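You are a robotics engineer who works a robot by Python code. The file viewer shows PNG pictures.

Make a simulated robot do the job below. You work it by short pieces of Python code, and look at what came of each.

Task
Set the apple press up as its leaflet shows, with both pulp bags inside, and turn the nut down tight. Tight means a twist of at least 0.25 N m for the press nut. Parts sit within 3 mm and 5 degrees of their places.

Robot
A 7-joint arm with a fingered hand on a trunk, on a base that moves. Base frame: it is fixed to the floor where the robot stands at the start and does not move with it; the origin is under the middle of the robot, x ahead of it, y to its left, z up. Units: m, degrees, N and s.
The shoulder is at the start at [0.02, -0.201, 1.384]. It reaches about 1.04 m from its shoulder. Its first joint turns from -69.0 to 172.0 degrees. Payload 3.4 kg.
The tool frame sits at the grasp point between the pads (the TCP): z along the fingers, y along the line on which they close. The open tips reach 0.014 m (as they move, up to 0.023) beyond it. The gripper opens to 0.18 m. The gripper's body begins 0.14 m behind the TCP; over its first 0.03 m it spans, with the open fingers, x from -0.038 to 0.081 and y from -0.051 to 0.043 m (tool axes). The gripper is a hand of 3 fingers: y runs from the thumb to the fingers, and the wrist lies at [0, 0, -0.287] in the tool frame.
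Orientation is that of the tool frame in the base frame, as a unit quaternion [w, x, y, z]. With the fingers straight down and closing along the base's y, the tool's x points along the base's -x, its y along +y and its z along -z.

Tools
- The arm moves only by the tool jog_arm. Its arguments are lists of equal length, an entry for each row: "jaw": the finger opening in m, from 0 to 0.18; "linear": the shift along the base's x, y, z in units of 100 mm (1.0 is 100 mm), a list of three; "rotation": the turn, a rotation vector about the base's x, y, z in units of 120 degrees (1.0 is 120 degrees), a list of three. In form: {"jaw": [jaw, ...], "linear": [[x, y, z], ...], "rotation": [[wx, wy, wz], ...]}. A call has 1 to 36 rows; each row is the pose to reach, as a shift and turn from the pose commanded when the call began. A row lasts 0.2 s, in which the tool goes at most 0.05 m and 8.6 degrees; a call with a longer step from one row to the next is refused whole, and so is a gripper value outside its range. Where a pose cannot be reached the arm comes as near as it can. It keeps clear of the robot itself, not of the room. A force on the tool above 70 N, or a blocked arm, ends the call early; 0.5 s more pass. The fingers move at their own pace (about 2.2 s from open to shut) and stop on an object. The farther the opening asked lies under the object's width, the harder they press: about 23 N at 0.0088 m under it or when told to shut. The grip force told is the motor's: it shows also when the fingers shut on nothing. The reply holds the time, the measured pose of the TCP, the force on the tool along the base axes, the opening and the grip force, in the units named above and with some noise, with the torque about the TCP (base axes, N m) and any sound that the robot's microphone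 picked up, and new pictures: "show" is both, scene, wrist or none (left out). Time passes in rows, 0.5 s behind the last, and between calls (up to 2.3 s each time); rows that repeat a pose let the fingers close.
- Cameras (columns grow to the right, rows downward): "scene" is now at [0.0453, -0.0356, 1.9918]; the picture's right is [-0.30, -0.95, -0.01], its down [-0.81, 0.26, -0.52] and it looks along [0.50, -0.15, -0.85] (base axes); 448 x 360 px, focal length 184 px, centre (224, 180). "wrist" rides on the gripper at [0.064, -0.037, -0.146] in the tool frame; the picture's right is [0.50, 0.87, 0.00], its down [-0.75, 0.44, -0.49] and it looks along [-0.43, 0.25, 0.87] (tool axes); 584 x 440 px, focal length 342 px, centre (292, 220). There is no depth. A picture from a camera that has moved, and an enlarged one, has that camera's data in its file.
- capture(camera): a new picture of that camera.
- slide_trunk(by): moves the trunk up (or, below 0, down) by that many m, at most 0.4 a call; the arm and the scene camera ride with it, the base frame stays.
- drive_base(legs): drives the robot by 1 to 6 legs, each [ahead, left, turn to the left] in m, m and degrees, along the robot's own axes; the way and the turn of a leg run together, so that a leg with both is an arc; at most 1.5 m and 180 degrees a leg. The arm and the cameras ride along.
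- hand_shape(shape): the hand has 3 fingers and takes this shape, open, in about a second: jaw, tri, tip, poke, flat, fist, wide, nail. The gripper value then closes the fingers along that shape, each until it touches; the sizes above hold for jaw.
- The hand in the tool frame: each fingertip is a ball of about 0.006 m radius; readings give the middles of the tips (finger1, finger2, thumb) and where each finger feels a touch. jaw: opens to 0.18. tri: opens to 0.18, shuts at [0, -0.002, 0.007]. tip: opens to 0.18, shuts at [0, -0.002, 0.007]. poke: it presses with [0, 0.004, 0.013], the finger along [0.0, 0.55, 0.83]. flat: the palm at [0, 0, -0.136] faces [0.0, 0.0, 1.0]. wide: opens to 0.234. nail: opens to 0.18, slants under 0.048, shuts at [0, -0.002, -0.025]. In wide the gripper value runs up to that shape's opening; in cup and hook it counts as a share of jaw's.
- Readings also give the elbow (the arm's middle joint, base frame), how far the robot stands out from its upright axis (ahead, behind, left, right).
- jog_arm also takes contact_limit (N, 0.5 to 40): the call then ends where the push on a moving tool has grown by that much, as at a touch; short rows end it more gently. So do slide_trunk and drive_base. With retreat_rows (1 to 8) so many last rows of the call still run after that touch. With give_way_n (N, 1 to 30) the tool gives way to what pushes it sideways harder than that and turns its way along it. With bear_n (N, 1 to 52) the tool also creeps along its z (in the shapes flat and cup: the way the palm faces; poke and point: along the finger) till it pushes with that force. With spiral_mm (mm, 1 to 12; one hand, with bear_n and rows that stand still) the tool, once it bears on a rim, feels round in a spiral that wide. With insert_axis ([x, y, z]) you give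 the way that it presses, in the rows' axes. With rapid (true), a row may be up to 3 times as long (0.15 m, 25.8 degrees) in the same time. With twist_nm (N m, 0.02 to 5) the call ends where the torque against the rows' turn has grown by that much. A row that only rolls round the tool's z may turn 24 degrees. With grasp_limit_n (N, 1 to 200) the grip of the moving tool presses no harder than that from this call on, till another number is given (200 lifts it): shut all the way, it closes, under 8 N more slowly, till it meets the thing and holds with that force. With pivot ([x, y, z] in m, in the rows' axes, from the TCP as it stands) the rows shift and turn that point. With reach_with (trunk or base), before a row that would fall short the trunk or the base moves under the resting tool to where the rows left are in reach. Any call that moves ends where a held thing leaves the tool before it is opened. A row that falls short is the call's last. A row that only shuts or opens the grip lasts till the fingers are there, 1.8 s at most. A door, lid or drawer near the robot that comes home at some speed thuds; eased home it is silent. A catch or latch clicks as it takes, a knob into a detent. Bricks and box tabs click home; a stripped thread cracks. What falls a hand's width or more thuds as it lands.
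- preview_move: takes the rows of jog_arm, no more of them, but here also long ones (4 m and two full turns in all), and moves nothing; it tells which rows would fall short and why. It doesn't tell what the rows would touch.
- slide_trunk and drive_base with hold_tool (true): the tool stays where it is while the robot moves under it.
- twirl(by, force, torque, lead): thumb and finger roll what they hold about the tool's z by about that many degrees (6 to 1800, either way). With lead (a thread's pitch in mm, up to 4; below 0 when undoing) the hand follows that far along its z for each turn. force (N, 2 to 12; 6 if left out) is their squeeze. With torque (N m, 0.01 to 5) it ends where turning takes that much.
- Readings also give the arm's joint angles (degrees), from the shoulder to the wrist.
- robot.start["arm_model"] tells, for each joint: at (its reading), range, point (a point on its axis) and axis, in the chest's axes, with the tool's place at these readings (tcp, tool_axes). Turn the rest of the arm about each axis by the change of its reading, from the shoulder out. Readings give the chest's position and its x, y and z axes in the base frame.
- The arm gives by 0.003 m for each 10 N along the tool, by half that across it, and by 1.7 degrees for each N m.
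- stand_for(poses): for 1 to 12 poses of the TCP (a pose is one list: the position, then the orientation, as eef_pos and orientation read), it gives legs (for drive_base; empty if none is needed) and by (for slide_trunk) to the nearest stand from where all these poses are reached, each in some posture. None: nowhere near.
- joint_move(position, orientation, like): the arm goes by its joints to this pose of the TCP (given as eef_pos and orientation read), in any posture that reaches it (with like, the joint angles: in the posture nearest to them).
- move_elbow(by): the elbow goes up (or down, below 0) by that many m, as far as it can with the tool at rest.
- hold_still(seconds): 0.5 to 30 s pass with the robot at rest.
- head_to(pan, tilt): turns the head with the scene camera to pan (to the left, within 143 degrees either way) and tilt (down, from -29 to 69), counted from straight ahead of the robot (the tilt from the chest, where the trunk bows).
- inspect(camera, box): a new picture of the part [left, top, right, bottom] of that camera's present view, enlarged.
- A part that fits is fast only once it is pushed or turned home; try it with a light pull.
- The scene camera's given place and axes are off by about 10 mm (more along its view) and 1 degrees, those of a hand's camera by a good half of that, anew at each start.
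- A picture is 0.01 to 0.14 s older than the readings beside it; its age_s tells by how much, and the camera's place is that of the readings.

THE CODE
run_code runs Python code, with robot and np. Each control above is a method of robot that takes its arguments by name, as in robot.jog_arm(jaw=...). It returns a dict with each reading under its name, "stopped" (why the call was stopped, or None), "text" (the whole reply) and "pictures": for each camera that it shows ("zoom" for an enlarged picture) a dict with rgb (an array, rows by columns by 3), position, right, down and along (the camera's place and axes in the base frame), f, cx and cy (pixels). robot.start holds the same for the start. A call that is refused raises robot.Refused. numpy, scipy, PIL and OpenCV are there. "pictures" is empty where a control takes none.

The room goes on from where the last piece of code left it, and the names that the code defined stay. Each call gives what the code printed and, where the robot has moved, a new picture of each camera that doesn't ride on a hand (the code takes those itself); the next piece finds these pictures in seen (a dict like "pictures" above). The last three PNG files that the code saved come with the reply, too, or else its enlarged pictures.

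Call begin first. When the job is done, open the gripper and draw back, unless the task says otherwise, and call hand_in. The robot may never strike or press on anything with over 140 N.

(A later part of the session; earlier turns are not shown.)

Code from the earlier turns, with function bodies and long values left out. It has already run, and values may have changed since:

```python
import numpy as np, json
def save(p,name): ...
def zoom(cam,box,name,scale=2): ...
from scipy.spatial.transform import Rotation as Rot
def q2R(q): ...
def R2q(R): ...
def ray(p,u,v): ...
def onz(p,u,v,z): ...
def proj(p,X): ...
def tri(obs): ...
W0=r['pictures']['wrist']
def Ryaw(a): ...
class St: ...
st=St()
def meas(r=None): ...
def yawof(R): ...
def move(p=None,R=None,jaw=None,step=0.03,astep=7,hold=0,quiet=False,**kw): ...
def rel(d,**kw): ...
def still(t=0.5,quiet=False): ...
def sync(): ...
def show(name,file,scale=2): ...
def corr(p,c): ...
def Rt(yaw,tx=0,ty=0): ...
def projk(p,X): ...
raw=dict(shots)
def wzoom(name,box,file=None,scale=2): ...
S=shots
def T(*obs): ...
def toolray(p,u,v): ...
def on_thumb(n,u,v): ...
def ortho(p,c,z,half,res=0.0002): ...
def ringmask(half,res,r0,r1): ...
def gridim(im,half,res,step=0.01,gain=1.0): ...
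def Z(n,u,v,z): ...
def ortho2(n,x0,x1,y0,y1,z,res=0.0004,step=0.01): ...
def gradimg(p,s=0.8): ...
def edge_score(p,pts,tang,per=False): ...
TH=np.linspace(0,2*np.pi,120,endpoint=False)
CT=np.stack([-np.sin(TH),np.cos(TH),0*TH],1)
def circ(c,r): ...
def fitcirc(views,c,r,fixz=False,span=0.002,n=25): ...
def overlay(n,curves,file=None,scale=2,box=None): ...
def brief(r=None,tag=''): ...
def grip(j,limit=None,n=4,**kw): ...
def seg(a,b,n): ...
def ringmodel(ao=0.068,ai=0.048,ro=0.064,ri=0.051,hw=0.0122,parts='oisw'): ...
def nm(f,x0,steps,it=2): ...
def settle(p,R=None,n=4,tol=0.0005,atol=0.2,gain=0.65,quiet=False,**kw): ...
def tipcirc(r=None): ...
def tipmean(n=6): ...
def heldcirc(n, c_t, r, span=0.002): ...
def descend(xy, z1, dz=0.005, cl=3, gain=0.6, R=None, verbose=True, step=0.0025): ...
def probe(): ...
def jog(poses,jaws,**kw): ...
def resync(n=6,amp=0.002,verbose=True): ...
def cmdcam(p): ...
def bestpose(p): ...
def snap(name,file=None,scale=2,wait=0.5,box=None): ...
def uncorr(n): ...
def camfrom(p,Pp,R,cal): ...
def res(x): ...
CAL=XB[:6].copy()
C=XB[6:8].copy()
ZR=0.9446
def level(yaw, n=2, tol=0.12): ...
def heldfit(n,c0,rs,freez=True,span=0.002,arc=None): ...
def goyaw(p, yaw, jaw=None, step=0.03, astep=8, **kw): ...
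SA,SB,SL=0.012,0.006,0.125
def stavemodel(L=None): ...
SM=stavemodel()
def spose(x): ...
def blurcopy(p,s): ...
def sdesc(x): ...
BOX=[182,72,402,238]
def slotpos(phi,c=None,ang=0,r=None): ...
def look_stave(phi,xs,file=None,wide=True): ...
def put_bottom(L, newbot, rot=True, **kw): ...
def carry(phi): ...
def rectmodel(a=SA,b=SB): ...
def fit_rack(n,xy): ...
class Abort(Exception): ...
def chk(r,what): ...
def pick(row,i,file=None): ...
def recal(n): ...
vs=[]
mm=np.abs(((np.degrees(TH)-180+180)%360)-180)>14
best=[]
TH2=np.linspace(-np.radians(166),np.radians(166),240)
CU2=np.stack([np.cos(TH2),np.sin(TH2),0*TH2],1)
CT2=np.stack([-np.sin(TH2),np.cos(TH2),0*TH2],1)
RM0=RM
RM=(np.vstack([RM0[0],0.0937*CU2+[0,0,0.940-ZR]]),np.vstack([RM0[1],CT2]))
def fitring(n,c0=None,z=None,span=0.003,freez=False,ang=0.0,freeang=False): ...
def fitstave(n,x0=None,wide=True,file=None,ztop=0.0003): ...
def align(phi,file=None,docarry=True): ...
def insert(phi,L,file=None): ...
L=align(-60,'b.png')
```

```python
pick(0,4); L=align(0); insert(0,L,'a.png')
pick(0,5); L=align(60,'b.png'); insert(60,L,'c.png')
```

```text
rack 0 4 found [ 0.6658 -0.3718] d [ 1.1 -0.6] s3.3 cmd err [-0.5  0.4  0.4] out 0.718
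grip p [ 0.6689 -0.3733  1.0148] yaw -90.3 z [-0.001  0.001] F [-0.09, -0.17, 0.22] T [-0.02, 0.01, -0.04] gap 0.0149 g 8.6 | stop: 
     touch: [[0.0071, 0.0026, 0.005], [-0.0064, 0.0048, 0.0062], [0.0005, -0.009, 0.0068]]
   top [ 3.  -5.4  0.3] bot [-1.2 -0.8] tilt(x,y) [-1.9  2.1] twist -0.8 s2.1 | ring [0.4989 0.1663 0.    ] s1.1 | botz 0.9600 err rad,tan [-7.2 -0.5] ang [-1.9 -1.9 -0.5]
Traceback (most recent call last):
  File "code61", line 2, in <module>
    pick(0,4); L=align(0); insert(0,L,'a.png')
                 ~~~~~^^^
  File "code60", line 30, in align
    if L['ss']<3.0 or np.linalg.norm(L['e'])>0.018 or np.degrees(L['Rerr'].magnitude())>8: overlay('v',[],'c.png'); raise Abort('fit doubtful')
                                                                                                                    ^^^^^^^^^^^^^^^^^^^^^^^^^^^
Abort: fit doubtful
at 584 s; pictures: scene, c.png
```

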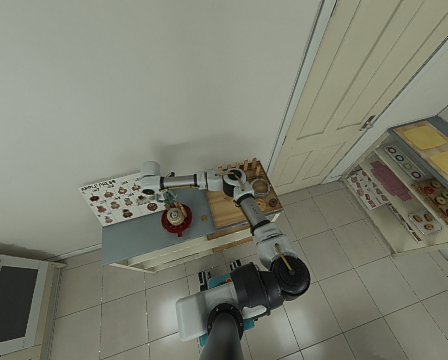

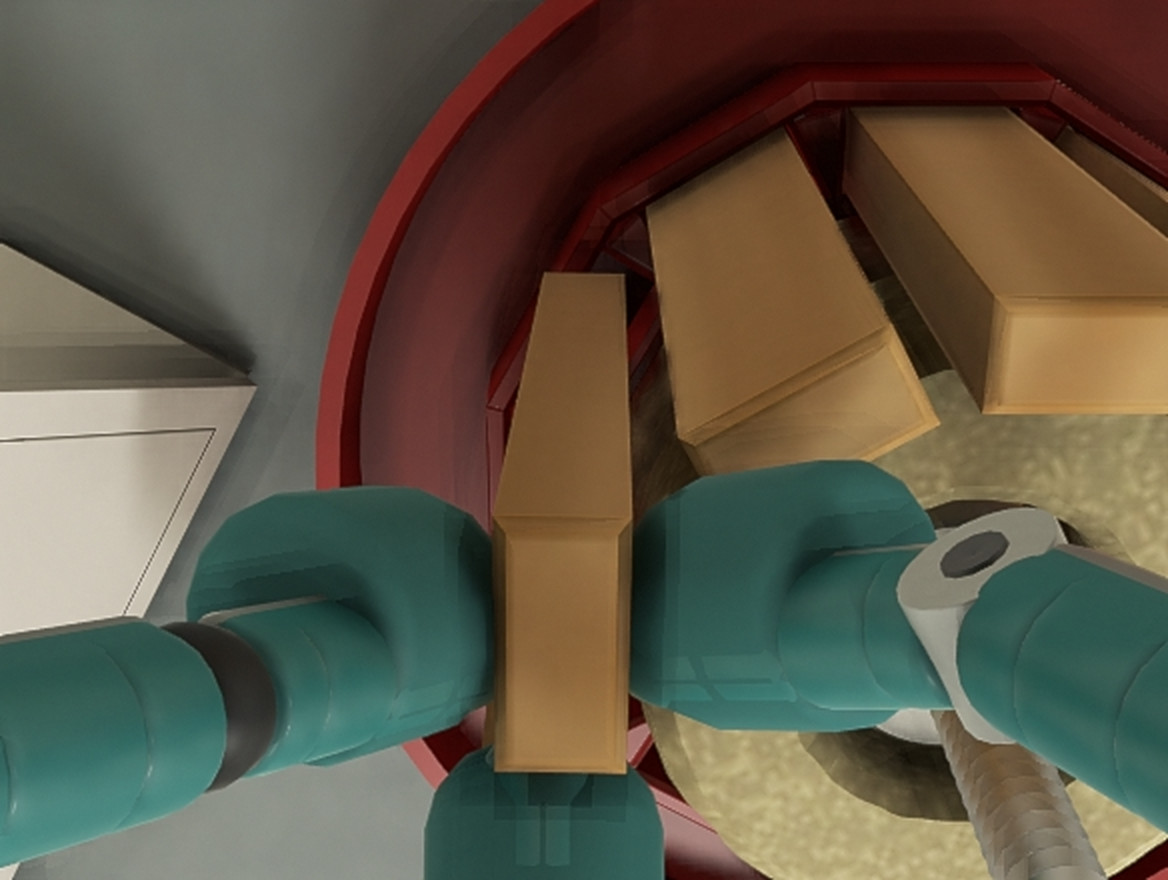

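```python
def stavemodel30():
    a,b,L=SA,SB,SL
    E=[seg([a,-b,0],[a,b,0],12),seg([a,-b,0],[-a,-b,0],12),seg([-a,-b,0],[-a,b,0],12),seg([a,b,0],[-a,b,0],12),
       seg([a,-b,0.005],[a,-b,L],30),seg([a,b,0.005],[a,b,L],30),seg([a,-b,L],[a,b,L],24)]
    return np.vstack([e[0] for e in E]),np.vstack([e[1] for e in E])
SM_A=SM; SM_B=stavemodel30()
def fit_any(n,file=None):
    global SM
    out=[]
    for M,x0 in ((SM_A,[0,-0.0042,0.0003,0,-0.001,0.]),(SM_B,[0.002,-0.002,0.0003,0,-0.001,np.radians(-30)]),(SM_A,[-0.002,-0.002,0.0003,0,-0.001,np.radians(30)])):
        SM=M; x,s=fitstave(n,x0); out.append((s,x,M))
    s,x,SM=max(out,key=lambda o:o[0]); print('   grip scores',[round(o[0],1) for o in out]); return x,s
still(1); print(st.r['fingertips'])
snap('v',box=BOX); xs,s=fit_any('v'); L=look_stave(0,xs,'a.png',wide=False)
```

```text
p [0.5625 0.1656 1.0882] yaw 89.7 z [ 0.003 -0.   ] F [0.03, 0.23, 0.12] T [0.0, -0.01, 0.0] gap 0.0143 g 5.1 | stop: 
     touch: [[0.0093, 0.0033, 0.0069], [-0.004, 0.0005, 0.0053], [0.0012, -0.007, 0.0069]]
[[0.0114, 0.0072, 0.0063], [-0.0088, 0.0026, 0.0048], [-0.0006, -0.0108, 0.0074]]
   grip scores [np.float64(2.0), np.float64(3.6), np.float64(2.3)]
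   top [ 5.6 -0.1  0.2] bot [ 1.1 -1.2] tilt(x,y) [-2.1 -0.5] twist -31.3 s3.7 | ring [0.4988 0.1664 0.    ] s1.2 | botz 0.9602 err rad,tan [-7.7  1.9] ang [ -1.8   1.2 -31. ]
at 586 s; pictures: scene, a.png
```

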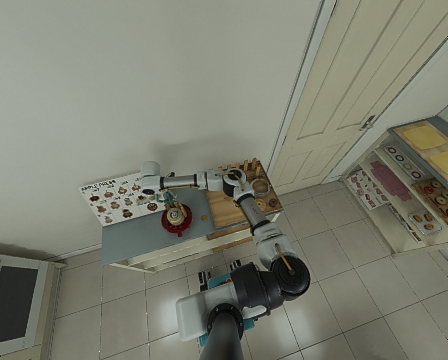

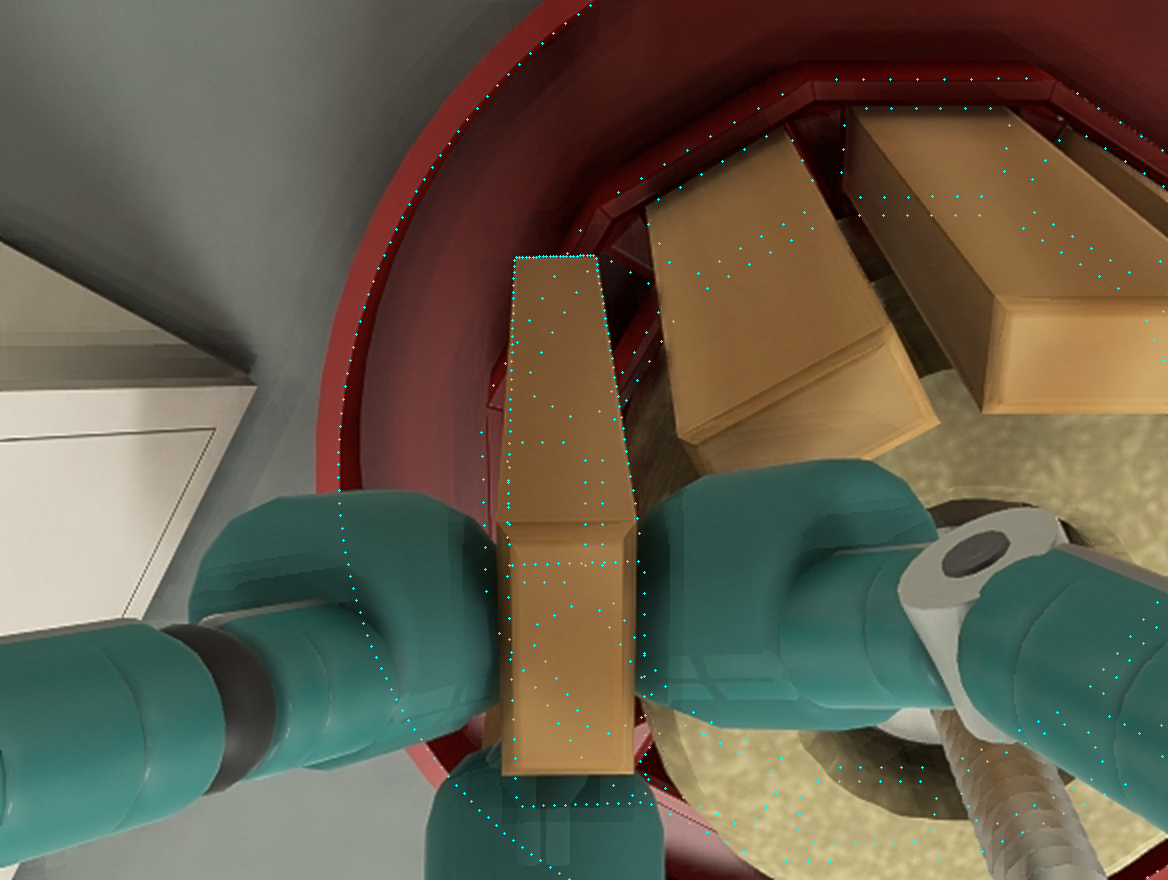

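```python
SM=SM_B; xs=np.array([0.0075,-0.003,0.0003,0.001,-0.001,np.radians(-30)])
for i in range(6):
    snap('v',box=BOX,wait=1.0); xs,s=fitstave('v',xs,file='a.png'); print(st.r['clock'],sdesc(xs),round(s,1),st.r['grasp_force'],st.r['finger_gap'])
```

```text
587.3 top [ 8.9 -2.7  0.3] bot [ 0.5 -0. ] tilt(x,y) [-3.9  1.2] twist -32.4 4.5 5.7 0.0145
588.3 top [ 9.  -2.7  0.3] bot [ 0.5 -0. ] tilt(x,y) [-3.9  1.2] twist -32.4 4.5 5.8 0.0145
589.3 top [ 8.9 -2.7  0.3] bot [ 0.5 -0. ] tilt(x,y) [-3.9  1.2] twist -32.5 4.4 6.0 0.0145
590.3 top [ 9.2 -3.7  0.3] bot [0.9 3.4] tilt(x,y) [-3.8  3.3] twist -33.1 4.4 5.4 0.0137
591.3 top [ 9.  -3.6  0.2] bot [3.6 1.1] tilt(x,y) [-2.5  2.1] twist -31.8 4.6 5.0 0.0132
592.3 top [ 9.  -3.6  0.2] bot [3.7 1. ] tilt(x,y) [-2.4  2.1] twist -31.9 4.5 5.0 0.0132
at 592 s; pictures: scene, a.png
```

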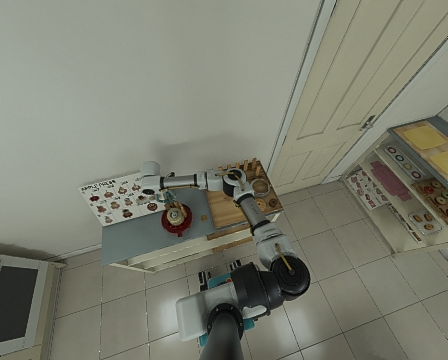

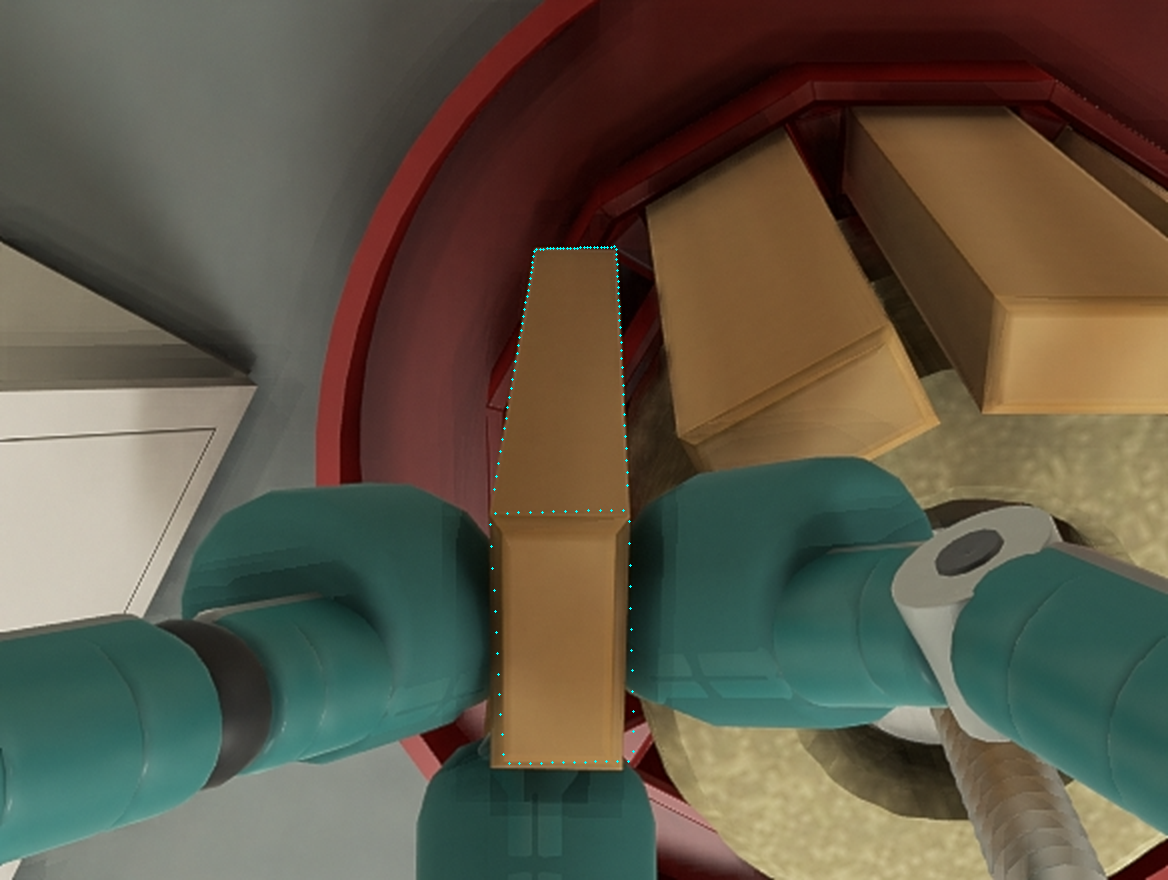

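```python
def align_from(phi,xs,file=None,maxang=8):
    L=look_stave(phi,xs)
    for k in range(6):
        if L['ss']<3.0 or np.linalg.norm(L['e'])>0.025 or np.degrees(L['Rerr'].magnitude())>maxang: overlay('v',[],'c.png'); raise Abort('fit doubtful')
        if k==0 or np.degrees(L['Rerr'].magnitude())>2.5: chk(put_bottom(L,np.r_[L['tgt'],ZR+0.005],step=0.003,contact_limit=2.5),'align')
        else: chk(rel(np.r_[0.7*L['e'],-0.001*(L['bot'][2]>ZR+0.004)],quiet=True),'align')
        L=look_stave(phi,L['xs'],file)
        if np.linalg.norm(L['e'])<0.0012 and np.degrees(L['Rerr'].magnitude())<2.5: return L
    raise Abort('no convergence')
chk(move(np.r_[slotpos(0,r=0.092),1.09],step=0.005,contact_limit=2.5,quiet=True),'out')
for ph in (20,40,60): chk(move(np.r_[slotpos(ph,r=0.092),1.09],90+ph/2-0.5,step=0.008,quiet=True),'round')
st.yaw=119.5
chk(move(np.r_[slotpos(63,r=0.072),1.087],step=0.005,contact_limit=2.5,quiet=True),'in')
L=align_from(60,xs,'a.png'); insert(60,L,'b.png')
```

```text
top [ 8.8 -3.4  0.4] bot [1.3 2.3] tilt(x,y) [-3.4  2.6] twist -31.8 s3.5 | ring [0.4985 0.166  0.    ] s1.1 | botz 0.9609 err rad,tan [-10.6  -4.9] ang [-2. -4. -1.]
   top [ 8.4 -3.6  0.4] bot [6.  1.1] tilt(x,y) [-1.1  2.2] twist -30.1 s2.7 | ring [0.499  0.1661 0.    ] s1.2 | botz 0.9495 err rad,tan [1.5 5.2] ang [2.1 1.8 1.7]
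Traceback (most recent call last):
  File "code64", line 15, in <module>
    L=align_from(60,xs,'a.png'); insert(60,L,'b.png')
  File "code64", line 5, in align_from
    if L['ss']<3.0 or np.linalg.norm(L['e'])>0.025 or np.degrees(L['Rerr'].magnitude())>maxang: overlay('v',[],'c.png'); raise Abort('fit doubtful')
                                                                                                                         ^^^^^^^^^^^^^^^^^^^^^^^^^^^
Abort: fit doubtful
at 603 s; pictures: scene, a.png, c.png
```

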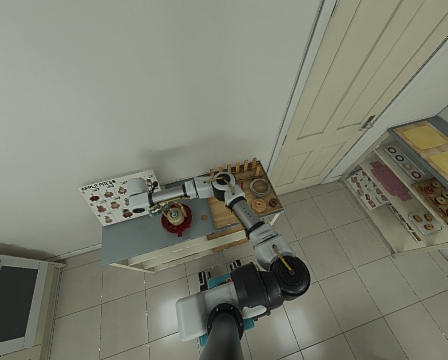

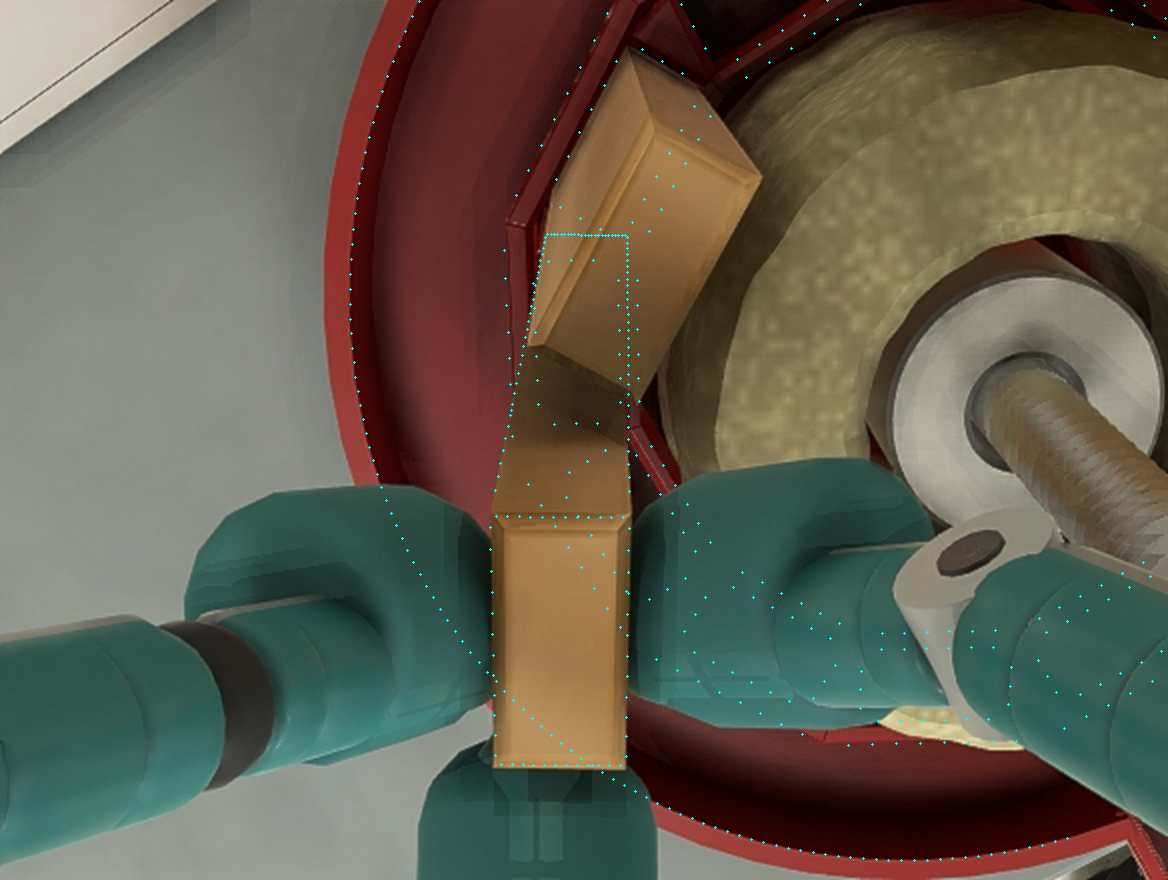

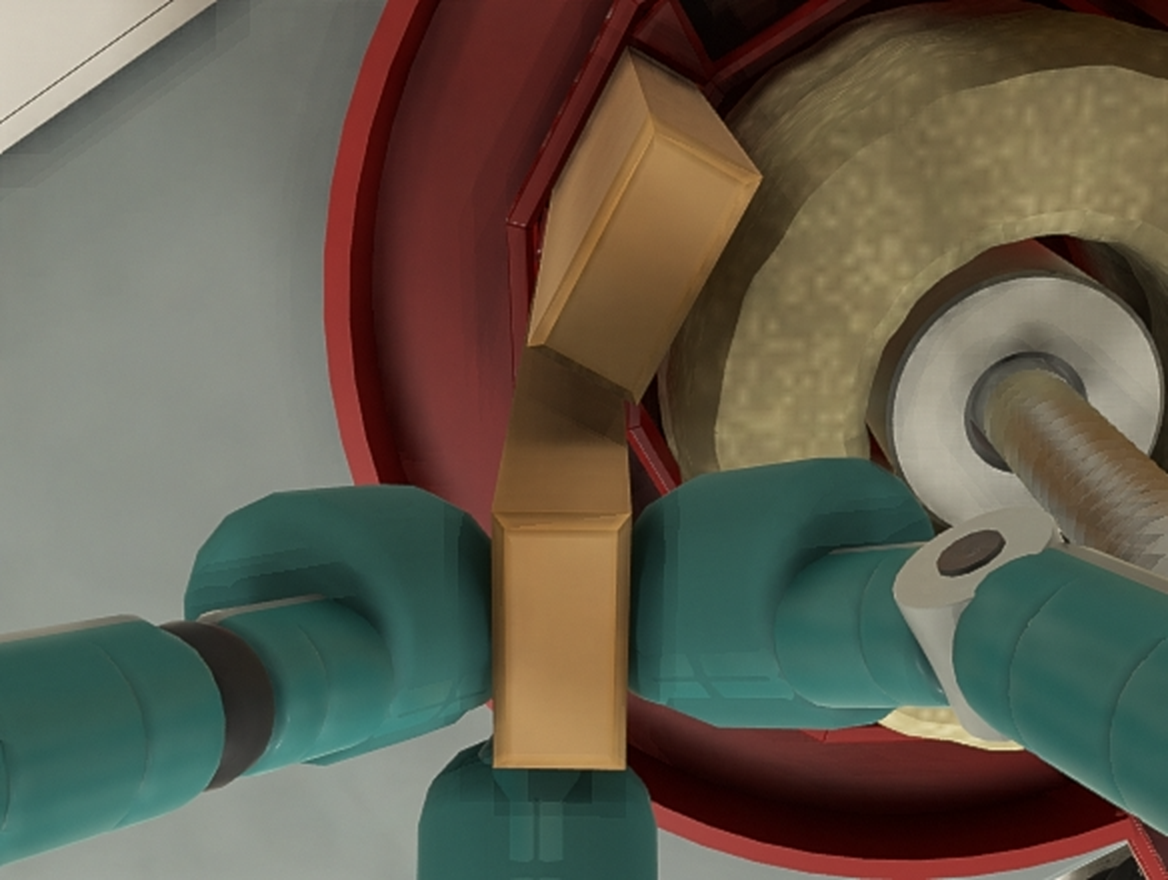

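```python
def hop_insert(phi,offs,zrim,zseat,cl=2.0):
    # zrim: TCP height at which the foot meets the rim
    a=np.radians(phi); er=np.array([np.cos(a),np.sin(a)]); et=np.array([-np.sin(a),np.cos(a)]); xy=st.p[:2].copy()
    for dr,dt in offs:
        move(np.r_[xy+dr*er+dt*et,zrim+0.004],quiet=True,step=0.003)
        r=move(np.r_[st.p[:2],zseat-0.004],step=0.0015,contact_limit=cl,quiet=True)
        print('hop',dr,dt,'z %.4f'%st.p[2],'depth %.1f'%((zrim-st.p[2])*1000))
        if st.p[2]<zrim-0.005: return True
        move(np.r_[st.p[:2],zrim+0.004],quiet=True,step=0.003)
    return False
print(st.p); zrim=st.p[2]-(0.9495-ZR)
ok=hop_insert(60,[(0.001,0.0008),(0.001,0.0035),(0.001,-0.002)],zrim,zrim-0.0205); snap('v','a.png',box=BOX)
```

```text
[0.5212 0.223  1.0754]
 p [0.5216 0.2234 1.0509] yaw 118.1 z [ 0.072 -0.036] F [-0.2, 0.5, 0.5] T [0.02, 0.0, 0.01] gap 0.0148 g 6.3 | stop: stopped in row 19: the force on the tool changed by as much 
     touch: [[0.0087, 0.0029, 0.0058], [-0.0042, 0.0013, 0.0061], [0.0015, -0.0065, 0.0065]]
hop 0.001 0.0008 z 1.0509 depth 19.6
at 608 s; pictures: scene, a.png
```

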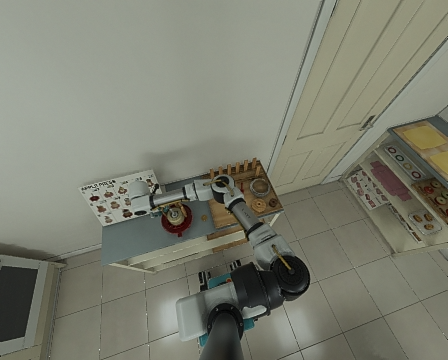

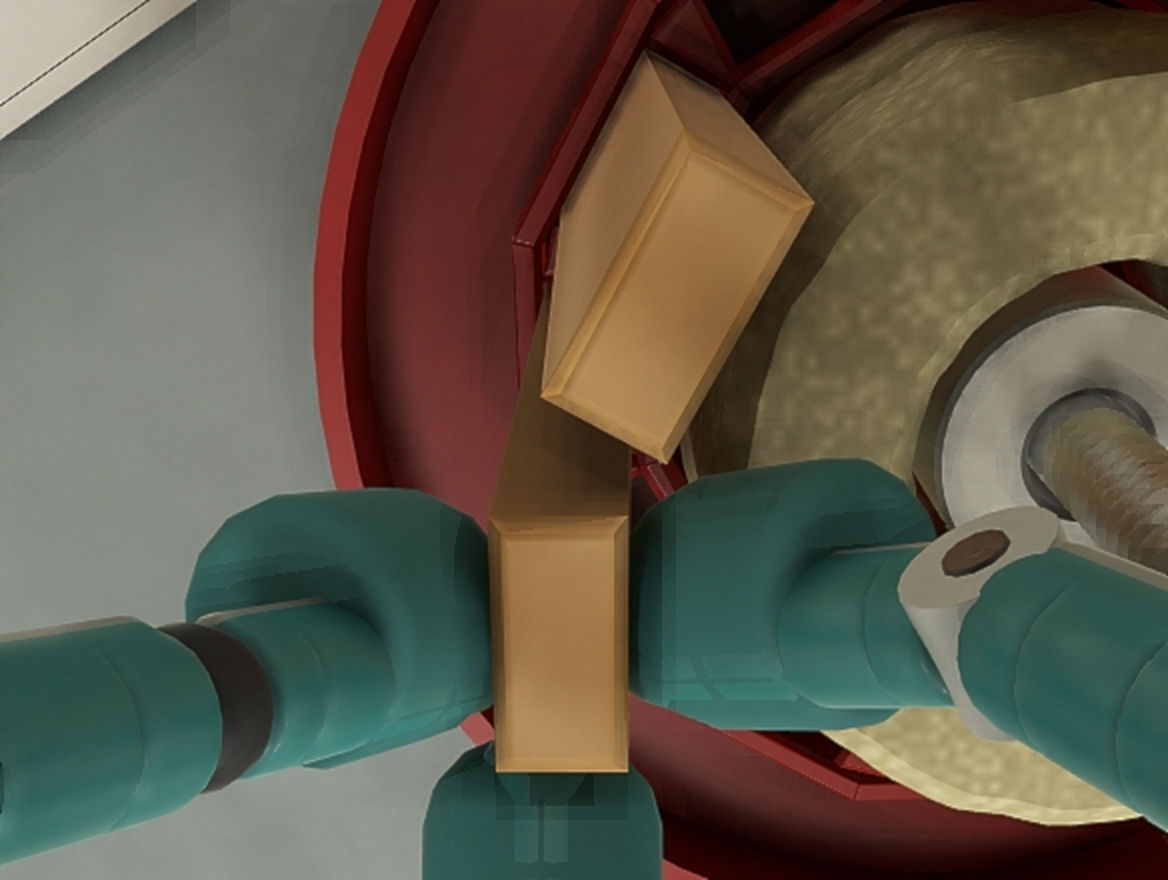

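```python
move(jaw=0.03,hold=2); chk(rel([0,0,0.03],step=0.006,quiet=True),'clear'); snap('placed60','a.png')
def pre_pick(row,i,file=None,dx=0.004):
    xy=np.array([0.6647+0.07*row,-0.1232-0.062*i])
    chk(move(np.r_[st.p[:2],1.14],quiet=True,jaw=0.036),'rise')
    chk(goyaw([0.63,xy[1],1.12],-90),'transit')
    chk(move([xy[0]+0.0038,xy[1],1.05],quiet=True,step=0.012,**({'contact_limit':4} if row else {})),'approach'); level(-90,n=1)
    snap('r',box=[212,110,372,230]); x,s,pts=fit_rack('r',xy); Pp,R=S['r']['tcp']
    print('rack',row,i,'found',x,'d',np.round((x-xy)*1000,1),'s%.1f'%s,'cmd err',np.round((Pp-st.p)*1000,1),'out',st.r['stands out'][0])
    if file: overlay('r',[pts],file)
    if np.linalg.norm(x-xy)>0.0035: raise Abort('rack fit')
    chk(move(st.p+np.r_[x+[dx,0]-Pp[:2],1.0155-Pp[2]],step=0.005,contact_limit=3,quiet=True),'down')
    snap('r2',box=[212,110,372,230]); x,s,pts=fit_rack('r2',x); Pp,R=S['r2']['tcp']; e=x+[dx,0]-Pp[:2]; print('   residual',np.round(e*1000,1))
    if np.linalg.norm(e)>0.0006: rel(np.r_[0.8*e,0],quiet=True)
pre_pick(0,5)
for j in (0.021,0.018,0.015):
    r=jog([(st.p,st.R)]*5,[j]*5,grasp_limit_n=12); brief(r,'ask %.3f'%j); print(r['fingertips'])
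snap('v','b.png',box=BOX)
```

```text
p [0.5205 0.2251 1.0513] yaw 118.1 z [ 0.072 -0.036] F [-0.03, 0.22, -0.18] T [-0.03, -0.01, -0.02] gap 0.0289 g 0.0 | stop: 
rack 0 5 found [ 0.6652 -0.4337] d [ 0.5 -0.5] s3.2 cmd err [-0.3 -0.5  0.4] out 0.717
   residual [ 0.4 -0.5]
ask 0.021 p [ 0.6696 -0.4328  1.0162] yaw -90.0 z [-0.001 -0.004] F [0.2, -0.03, -0.26] T [0.0, -0.01, -0.01] gap 0.021 g 0.1 | stop: 
[[0.0135, 0.0078, 0.0063], [-0.0134, 0.0081, 0.0068], [-0.0005, -0.0168, 0.0073]]
ask 0.018 p [ 0.6696 -0.433   1.0162] yaw -90.0 z [-0.001 -0.004] F [0.03, 0.06, 0.1] T [-0.02, -0.01, -0.02] gap 0.0173 g 0.6 | stop: 
     touch: [[0.012, 0.0017, 0.0075], [-0.0118, 0.0015, 0.0072], [0.0003, -0.01, 0.0072]]
[[0.012, 0.0078, 0.0068], [-0.0121, 0.0072, 0.007], [-0.0005, -0.0163, 0.0079]]
ask 0.015 p [ 0.6695 -0.4329  1.0159] yaw -90.0 z [-0.001 -0.004] F [-0.03, 0.14, 0.08] T [-0.01, -0.04, 0.0] gap 0.0158 g 6.6 | stop: 
     touch: [[0.0062, 0.0007, 0.0052], [-0.0072, 0.002, 0.0061], [-0.0004, -0.0101, 0.0077]]
[[0.0055, 0.005, 0.0048], [-0.0076, 0.0049, 0.0056], [-0.0002, -0.0148, 0.007]]
at 632 s; pictures: scene, a.png, b.png
```

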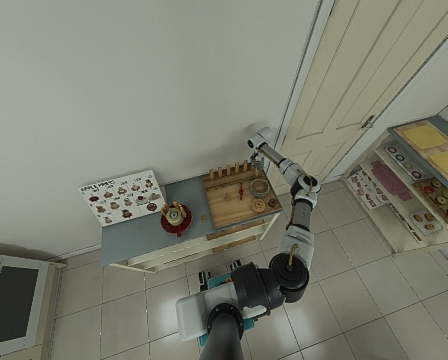

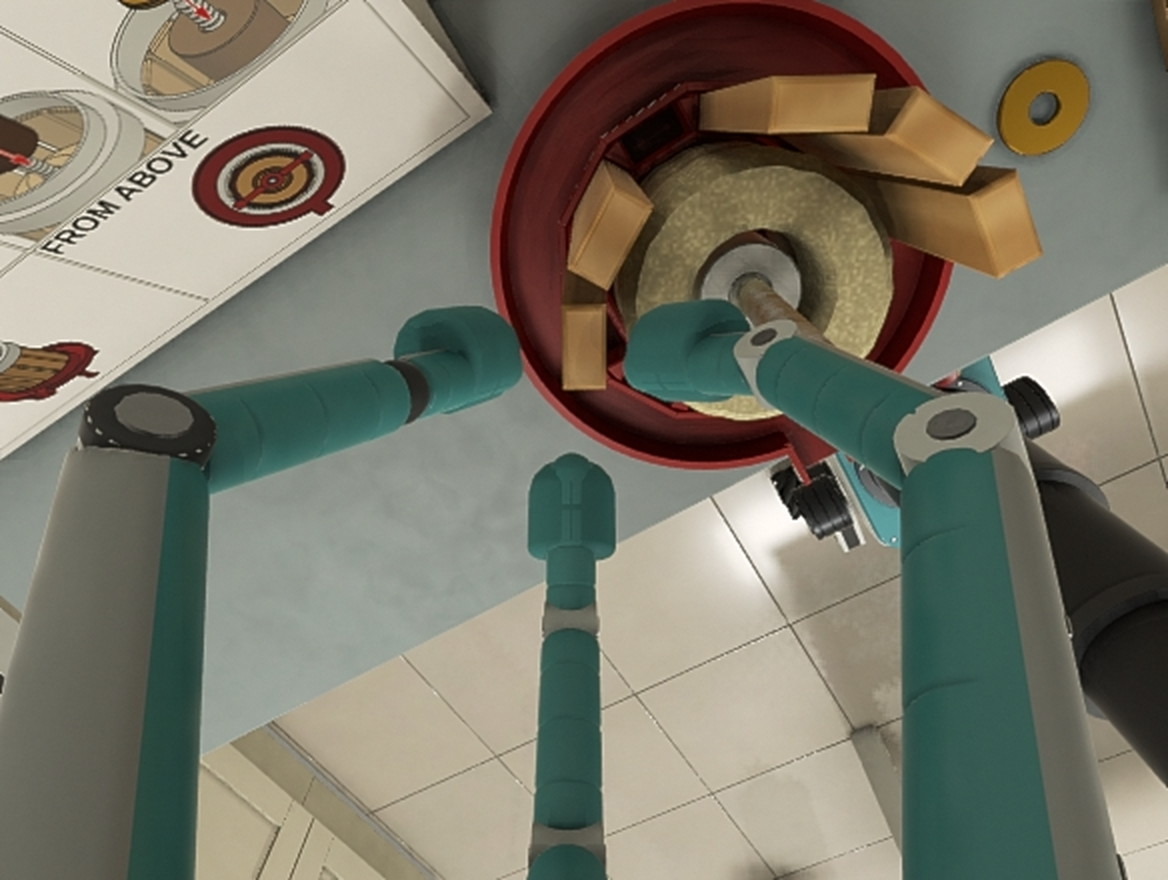

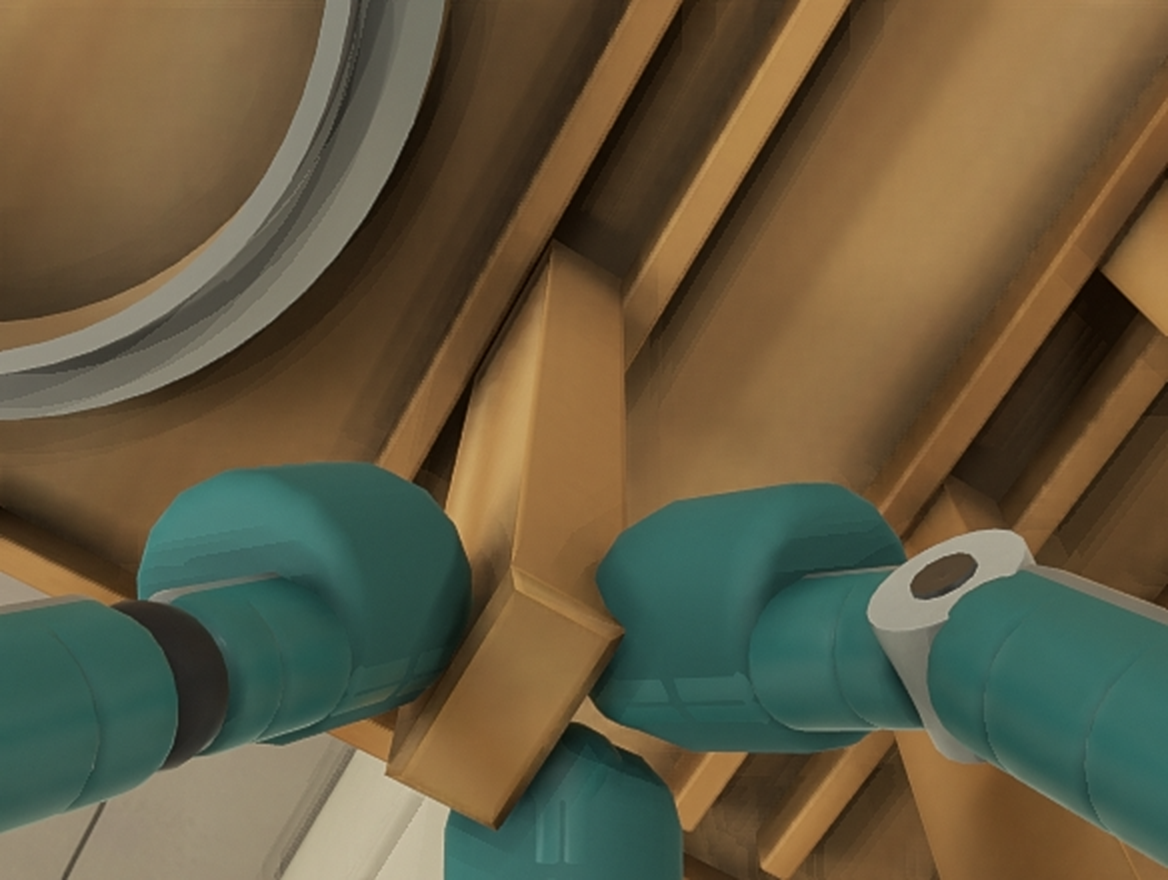

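```python
def twist_check():
    t=np.array(st.r['fingertips']); return abs(t[0,1]-t[1,1])<0.003 and t[2,1]<-0.0128
def align(phi,file=None):
    global SM
    SM=SM_A
    move(np.r_[st.p[:2]-[0.02*(st.p[0]>0.7),0],1.2],step=0.03,quiet=True)
    xy=slotpos(phi,r=0.066); chk(goyaw(np.r_[xy,1.235],phi+90,step=0.03,astep=8),'carry')
    chk(move(np.r_[xy,1.19],step=0.015,quiet=True),'lower')
    snap('v',box=BOX); xs,s=fitstave('v'); print('   high:',sdesc(xs),round(s,1),st.r['fingertips'])
    if s<3.0 or abs(np.degrees(xs[5]))>6 or not twist_check(): overlay('v',[],'c.png'); raise Abort('grip turned')
    chk(move(np.r_[xy,1.085],step=0.005,contact_limit=2.5,quiet=True),'descend')
    return align_from(phi,xs,file)
chk(rel([0,0,0.03],step=0.006),'lift')
L=align(0,'a.png'); insert(0,L,'b.png')
```

```text
p [ 0.6706 -0.4342  1.0443] yaw -90.0 z [-0.001 -0.004] F [0.2, 0.5, -1.0] T [0.02, -0.03, -0.01] gap 0.0175 g 5.3 | stop: 
     touch: [[0.0109, 0.0014, 0.0058], [-0.0096, 0.0018, 0.0071], [0.0001, -0.011, 0.0067]]
   high: top [ 0.9 -4.5  0.4] bot [-0.2 -2.7] tilt(x,y) [-0.5  0.8] twist 0.1 4.4 [[0.0075, 0.0074, 0.0054], [-0.0068, 0.0079, 0.0058], [-0.0002, -0.0148, 0.007]]
   top [-0.1 -3.6  0.3] bot [ 0.  -2.2] tilt(x,y) [0.1 0.6] twist 0.0 s4.0 | ring [0.4987 0.1662 0.    ] s1.0 | botz 0.9581 err rad,tan [-9.7  1.2] ang [ 0.2 -0.4  0. ]
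   top [ 1.3 -5.1  0.5] bot [ 1.3 -0.9] tilt(x,y) [-0.   1.9] twist -0.0 s3.8 | ring [0.499  0.1663 0.    ] s1.1 | botz 0.9494 err rad,tan [2.5 1.2] ang [ 0.1 -1.7  0. ]
   top [ 1.9 -4.4  0.5] bot [-0.  -3.7] tilt(x,y) [-0.9  0.3] twist -0.1 s4.2 | ring [0.4993 0.1662 0.    ] s1.1 | botz 0.9492 err rad,tan [-1.7 -1.1] ang [-0.7 -0.1 -0.1]
   top [ 1.7 -4.7  0.4] bot [ 0.6 -2.9] tilt(x,y) [-0.5  0.8] twist -0.2 s3.8 | ring [0.4986 0.1656 0.    ] s1.1 | botz 0.9480 err rad,tan [ 0.4 -0.3] ang [-0.3 -0.6 -0.2]
 p [0.5529 0.167  1.0415] yaw 90.0 z [0.007 0.007] F [0.3, -0.2, 0.5] T [0.0, -0.03, 0.03] gap 0.0155 g 1.6 | stop: 
     touch: [[0.0077, 0.0016, 0.0054], [-0.0075, 0.0023, 0.0057], [0.0003, -0.0099, 0.0074]]
   foot z 0.9150
Traceback (most recent call last):
  File "code67", line 15, in <module>
    L=align(0,'a.png'); insert(0,L,'b.png')
                        ~~~~~~^^^^^^^^^^^^^
  File "code60", line 39, in insert
    if zb>0.9275 or not r['stopped']: snap('v','c.png',box=BOX); raise Abort('not seated')
                                                                 ^^^^^^^^^^^^^^^^^^^^^^^^^
Abort: not seated
at 660 s; pictures: scene, a.png, c.png
```

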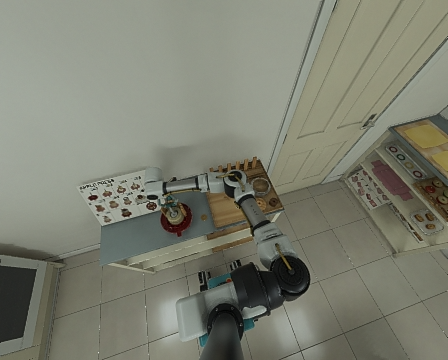

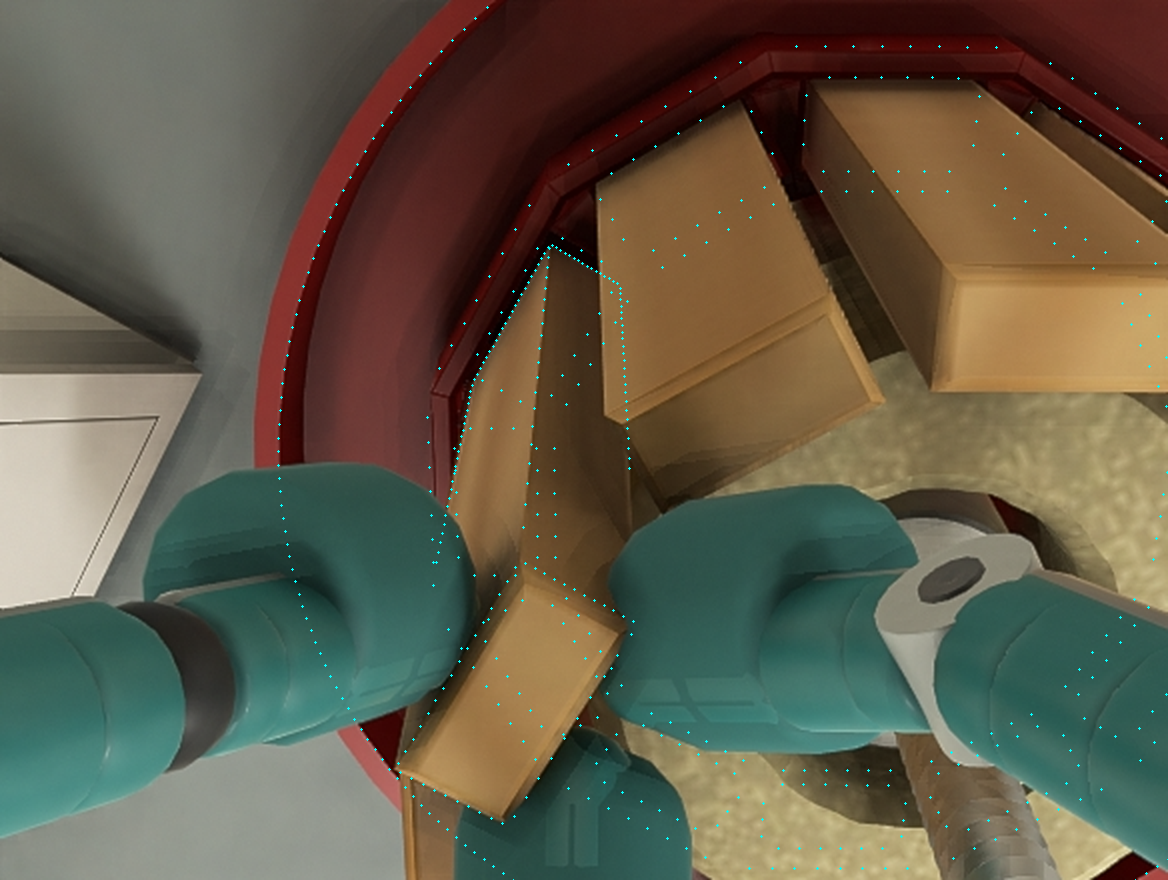

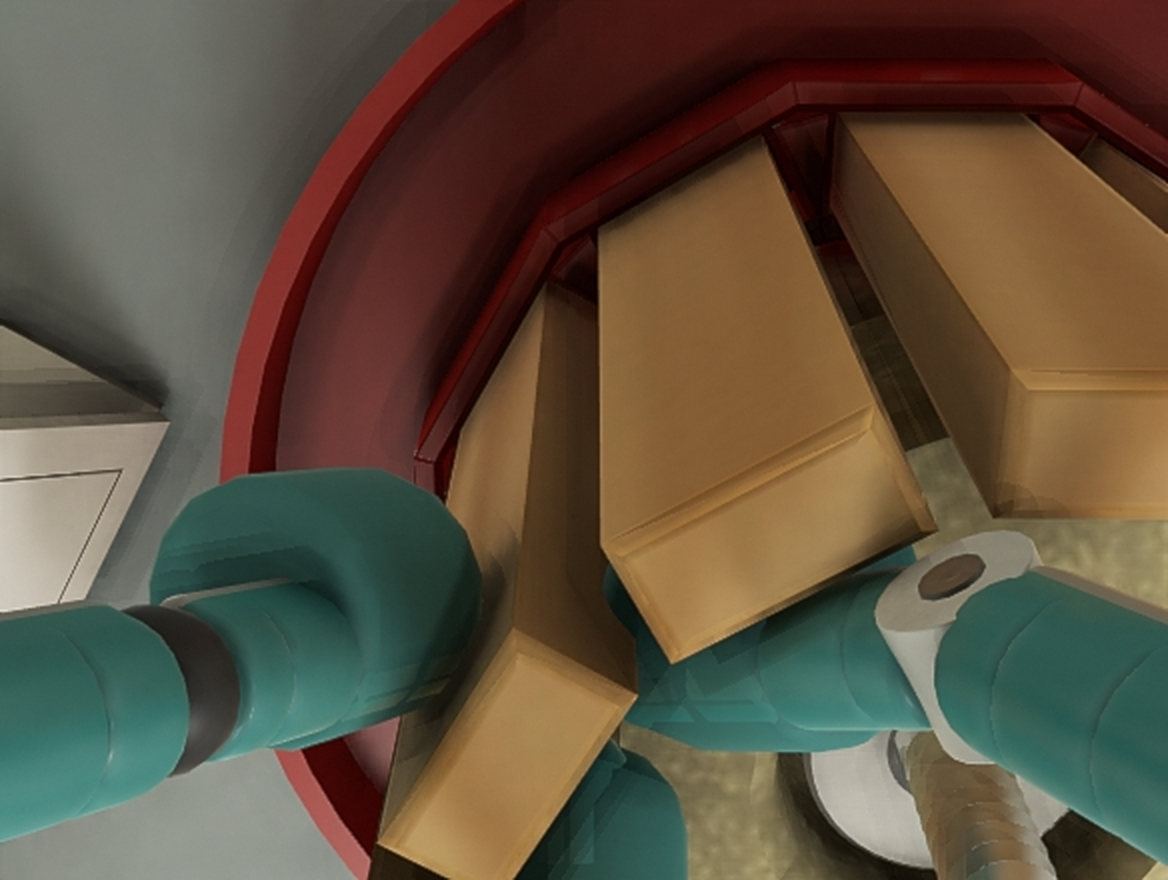

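```python
move(jaw=0.026,hold=2); chk(rel([0,0,0.04],step=0.005,contact_limit=3),'clear')
move(np.r_[st.p[:2],1.14],quiet=True,jaw=0.1); goyaw([C[0],C[1],1.15],-30); snap('half','a.png',box=[172,20,412,200])
```

```text
p [0.5526 0.1672 1.0412] yaw 90.0 z [0.007 0.007] F [-0.08, 0.09, 0.11] T [0.02, 0.0, -0.01] gap 0.0268 g 0.0 | stop: 
 p [0.5538 0.166  1.0818] yaw 90.0 z [0.007 0.007] F [0.0, 0.3, -0.2] T [0.0, 0.02, -0.03] gap 0.0271 g 0.1 | stop:
at 670 s; pictures: scene, a.png
```

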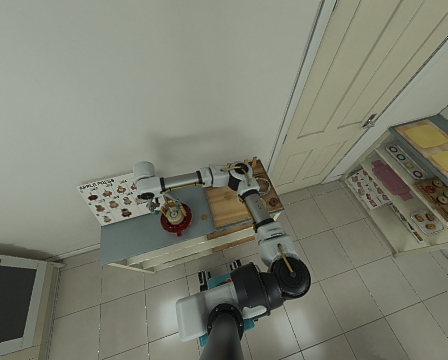

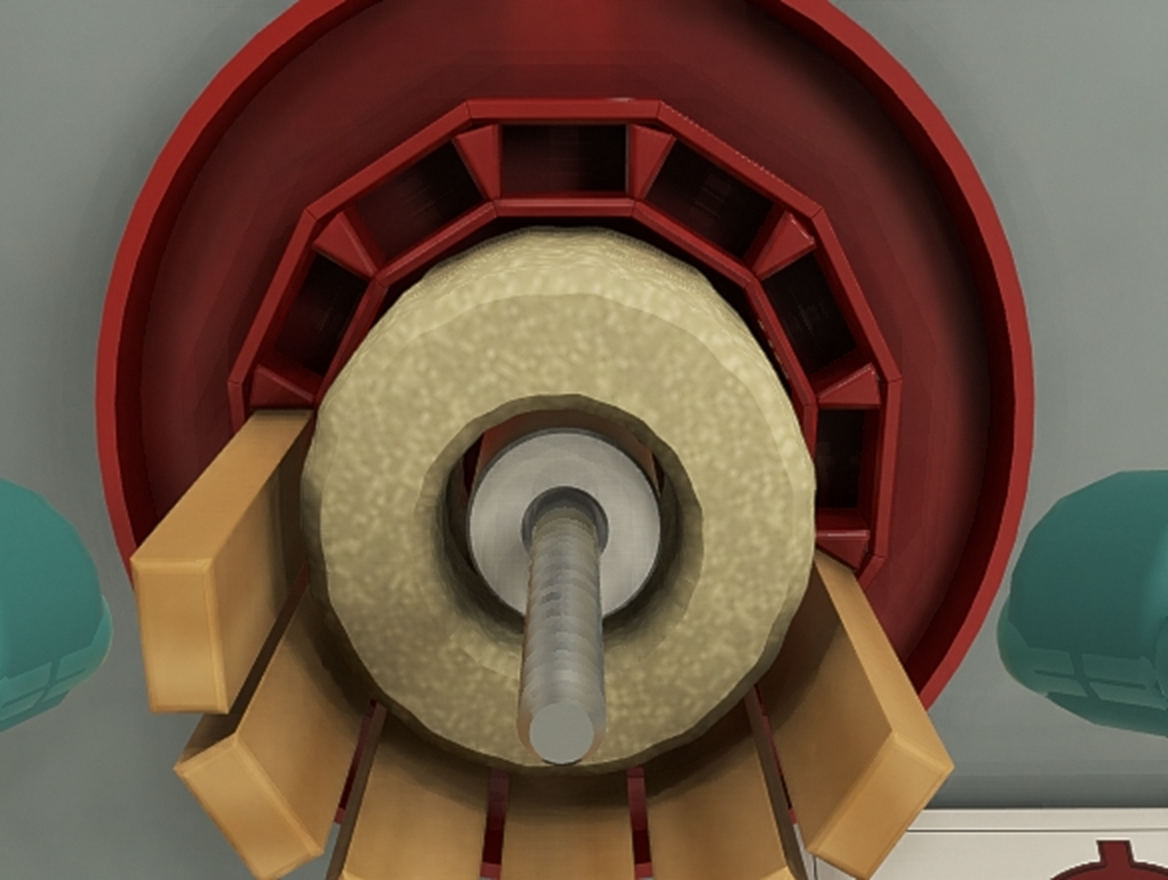

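```python
def preview(poses,jaw=0.036):
    lin=[((np.array(p)-st.p)/0.1).tolist() for p,R in poses]; rot=[(np.degrees((R*st.R.inv()).as_rotvec())/120).tolist() for p,R in poses]
    return robot.preview_move(jaw=[jaw]*len(poses),linear=lin,rotation=rot)['text']
for i in (0,3,4,5):
    y=-0.1232-0.062*i
    print(i,preview([([0.63,y,1.12],Ryaw(-90)),([0.739,y,1.05],Ryaw(-90)),([0.739,y,1.0155],Ryaw(-90)),([0.739,y,1.06],Ryaw(-90))]))
print('leg tips',Z('t2',835,45,0.06),Z('t2',862,100,0.03),Z('t10',850,250,0.04),Z('t10',930,412,0.04),Z('p1',725,45,0.05))
print('table leg foot',onz(corr(W0,CAL),294,86,0))
zoom('scene',[150,215,300,335],'a.png');
```

```text
0 every row is in reach
fingertips at the last pose, as now bent (base frame): [[0.767, -0.074, 1.053], [0.767, -0.172, 1.053], [0.683, -0.123, 1.053]]
3 every row is in reach
fingertips at the last pose, as now bent (base frame): [[0.767, -0.26, 1.053], [0.767, -0.358, 1.053], [0.683, -0.309, 1.053]]
4 every row is in reach
fingertips at the last pose, as now bent (base frame): [[0.767, -0.322, 1.053], [0.767, -0.42, 1.053], [0.683, -0.371, 1.053]]
5 would fall short: row 3 (row 3: the arm is stretched; short by 0.025 m and 0.0 degrees; the last pose is in reach with the trunk moved by -0.05 m; with reach_with the robot looks for a place from which the rows are in reach)
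fingertips at the last pose, as now bent (base frame): [[0.767, -0.384, 1.053], [0.767, -0.482, 1.053], [0.683, -0.433, 1.053]]
leg tips [0.2058 0.1019 0.06  ] [0.2391 0.2003 0.03  ] [ 0.1913 -0.1875  0.04  ] [0.1907 0.1202 0.04  ] [0.2006 0.1154 0.05  ]
table leg foot [ 0.382  -0.5037  0.    ]
at 670 s; pictures: scene, a.png
```

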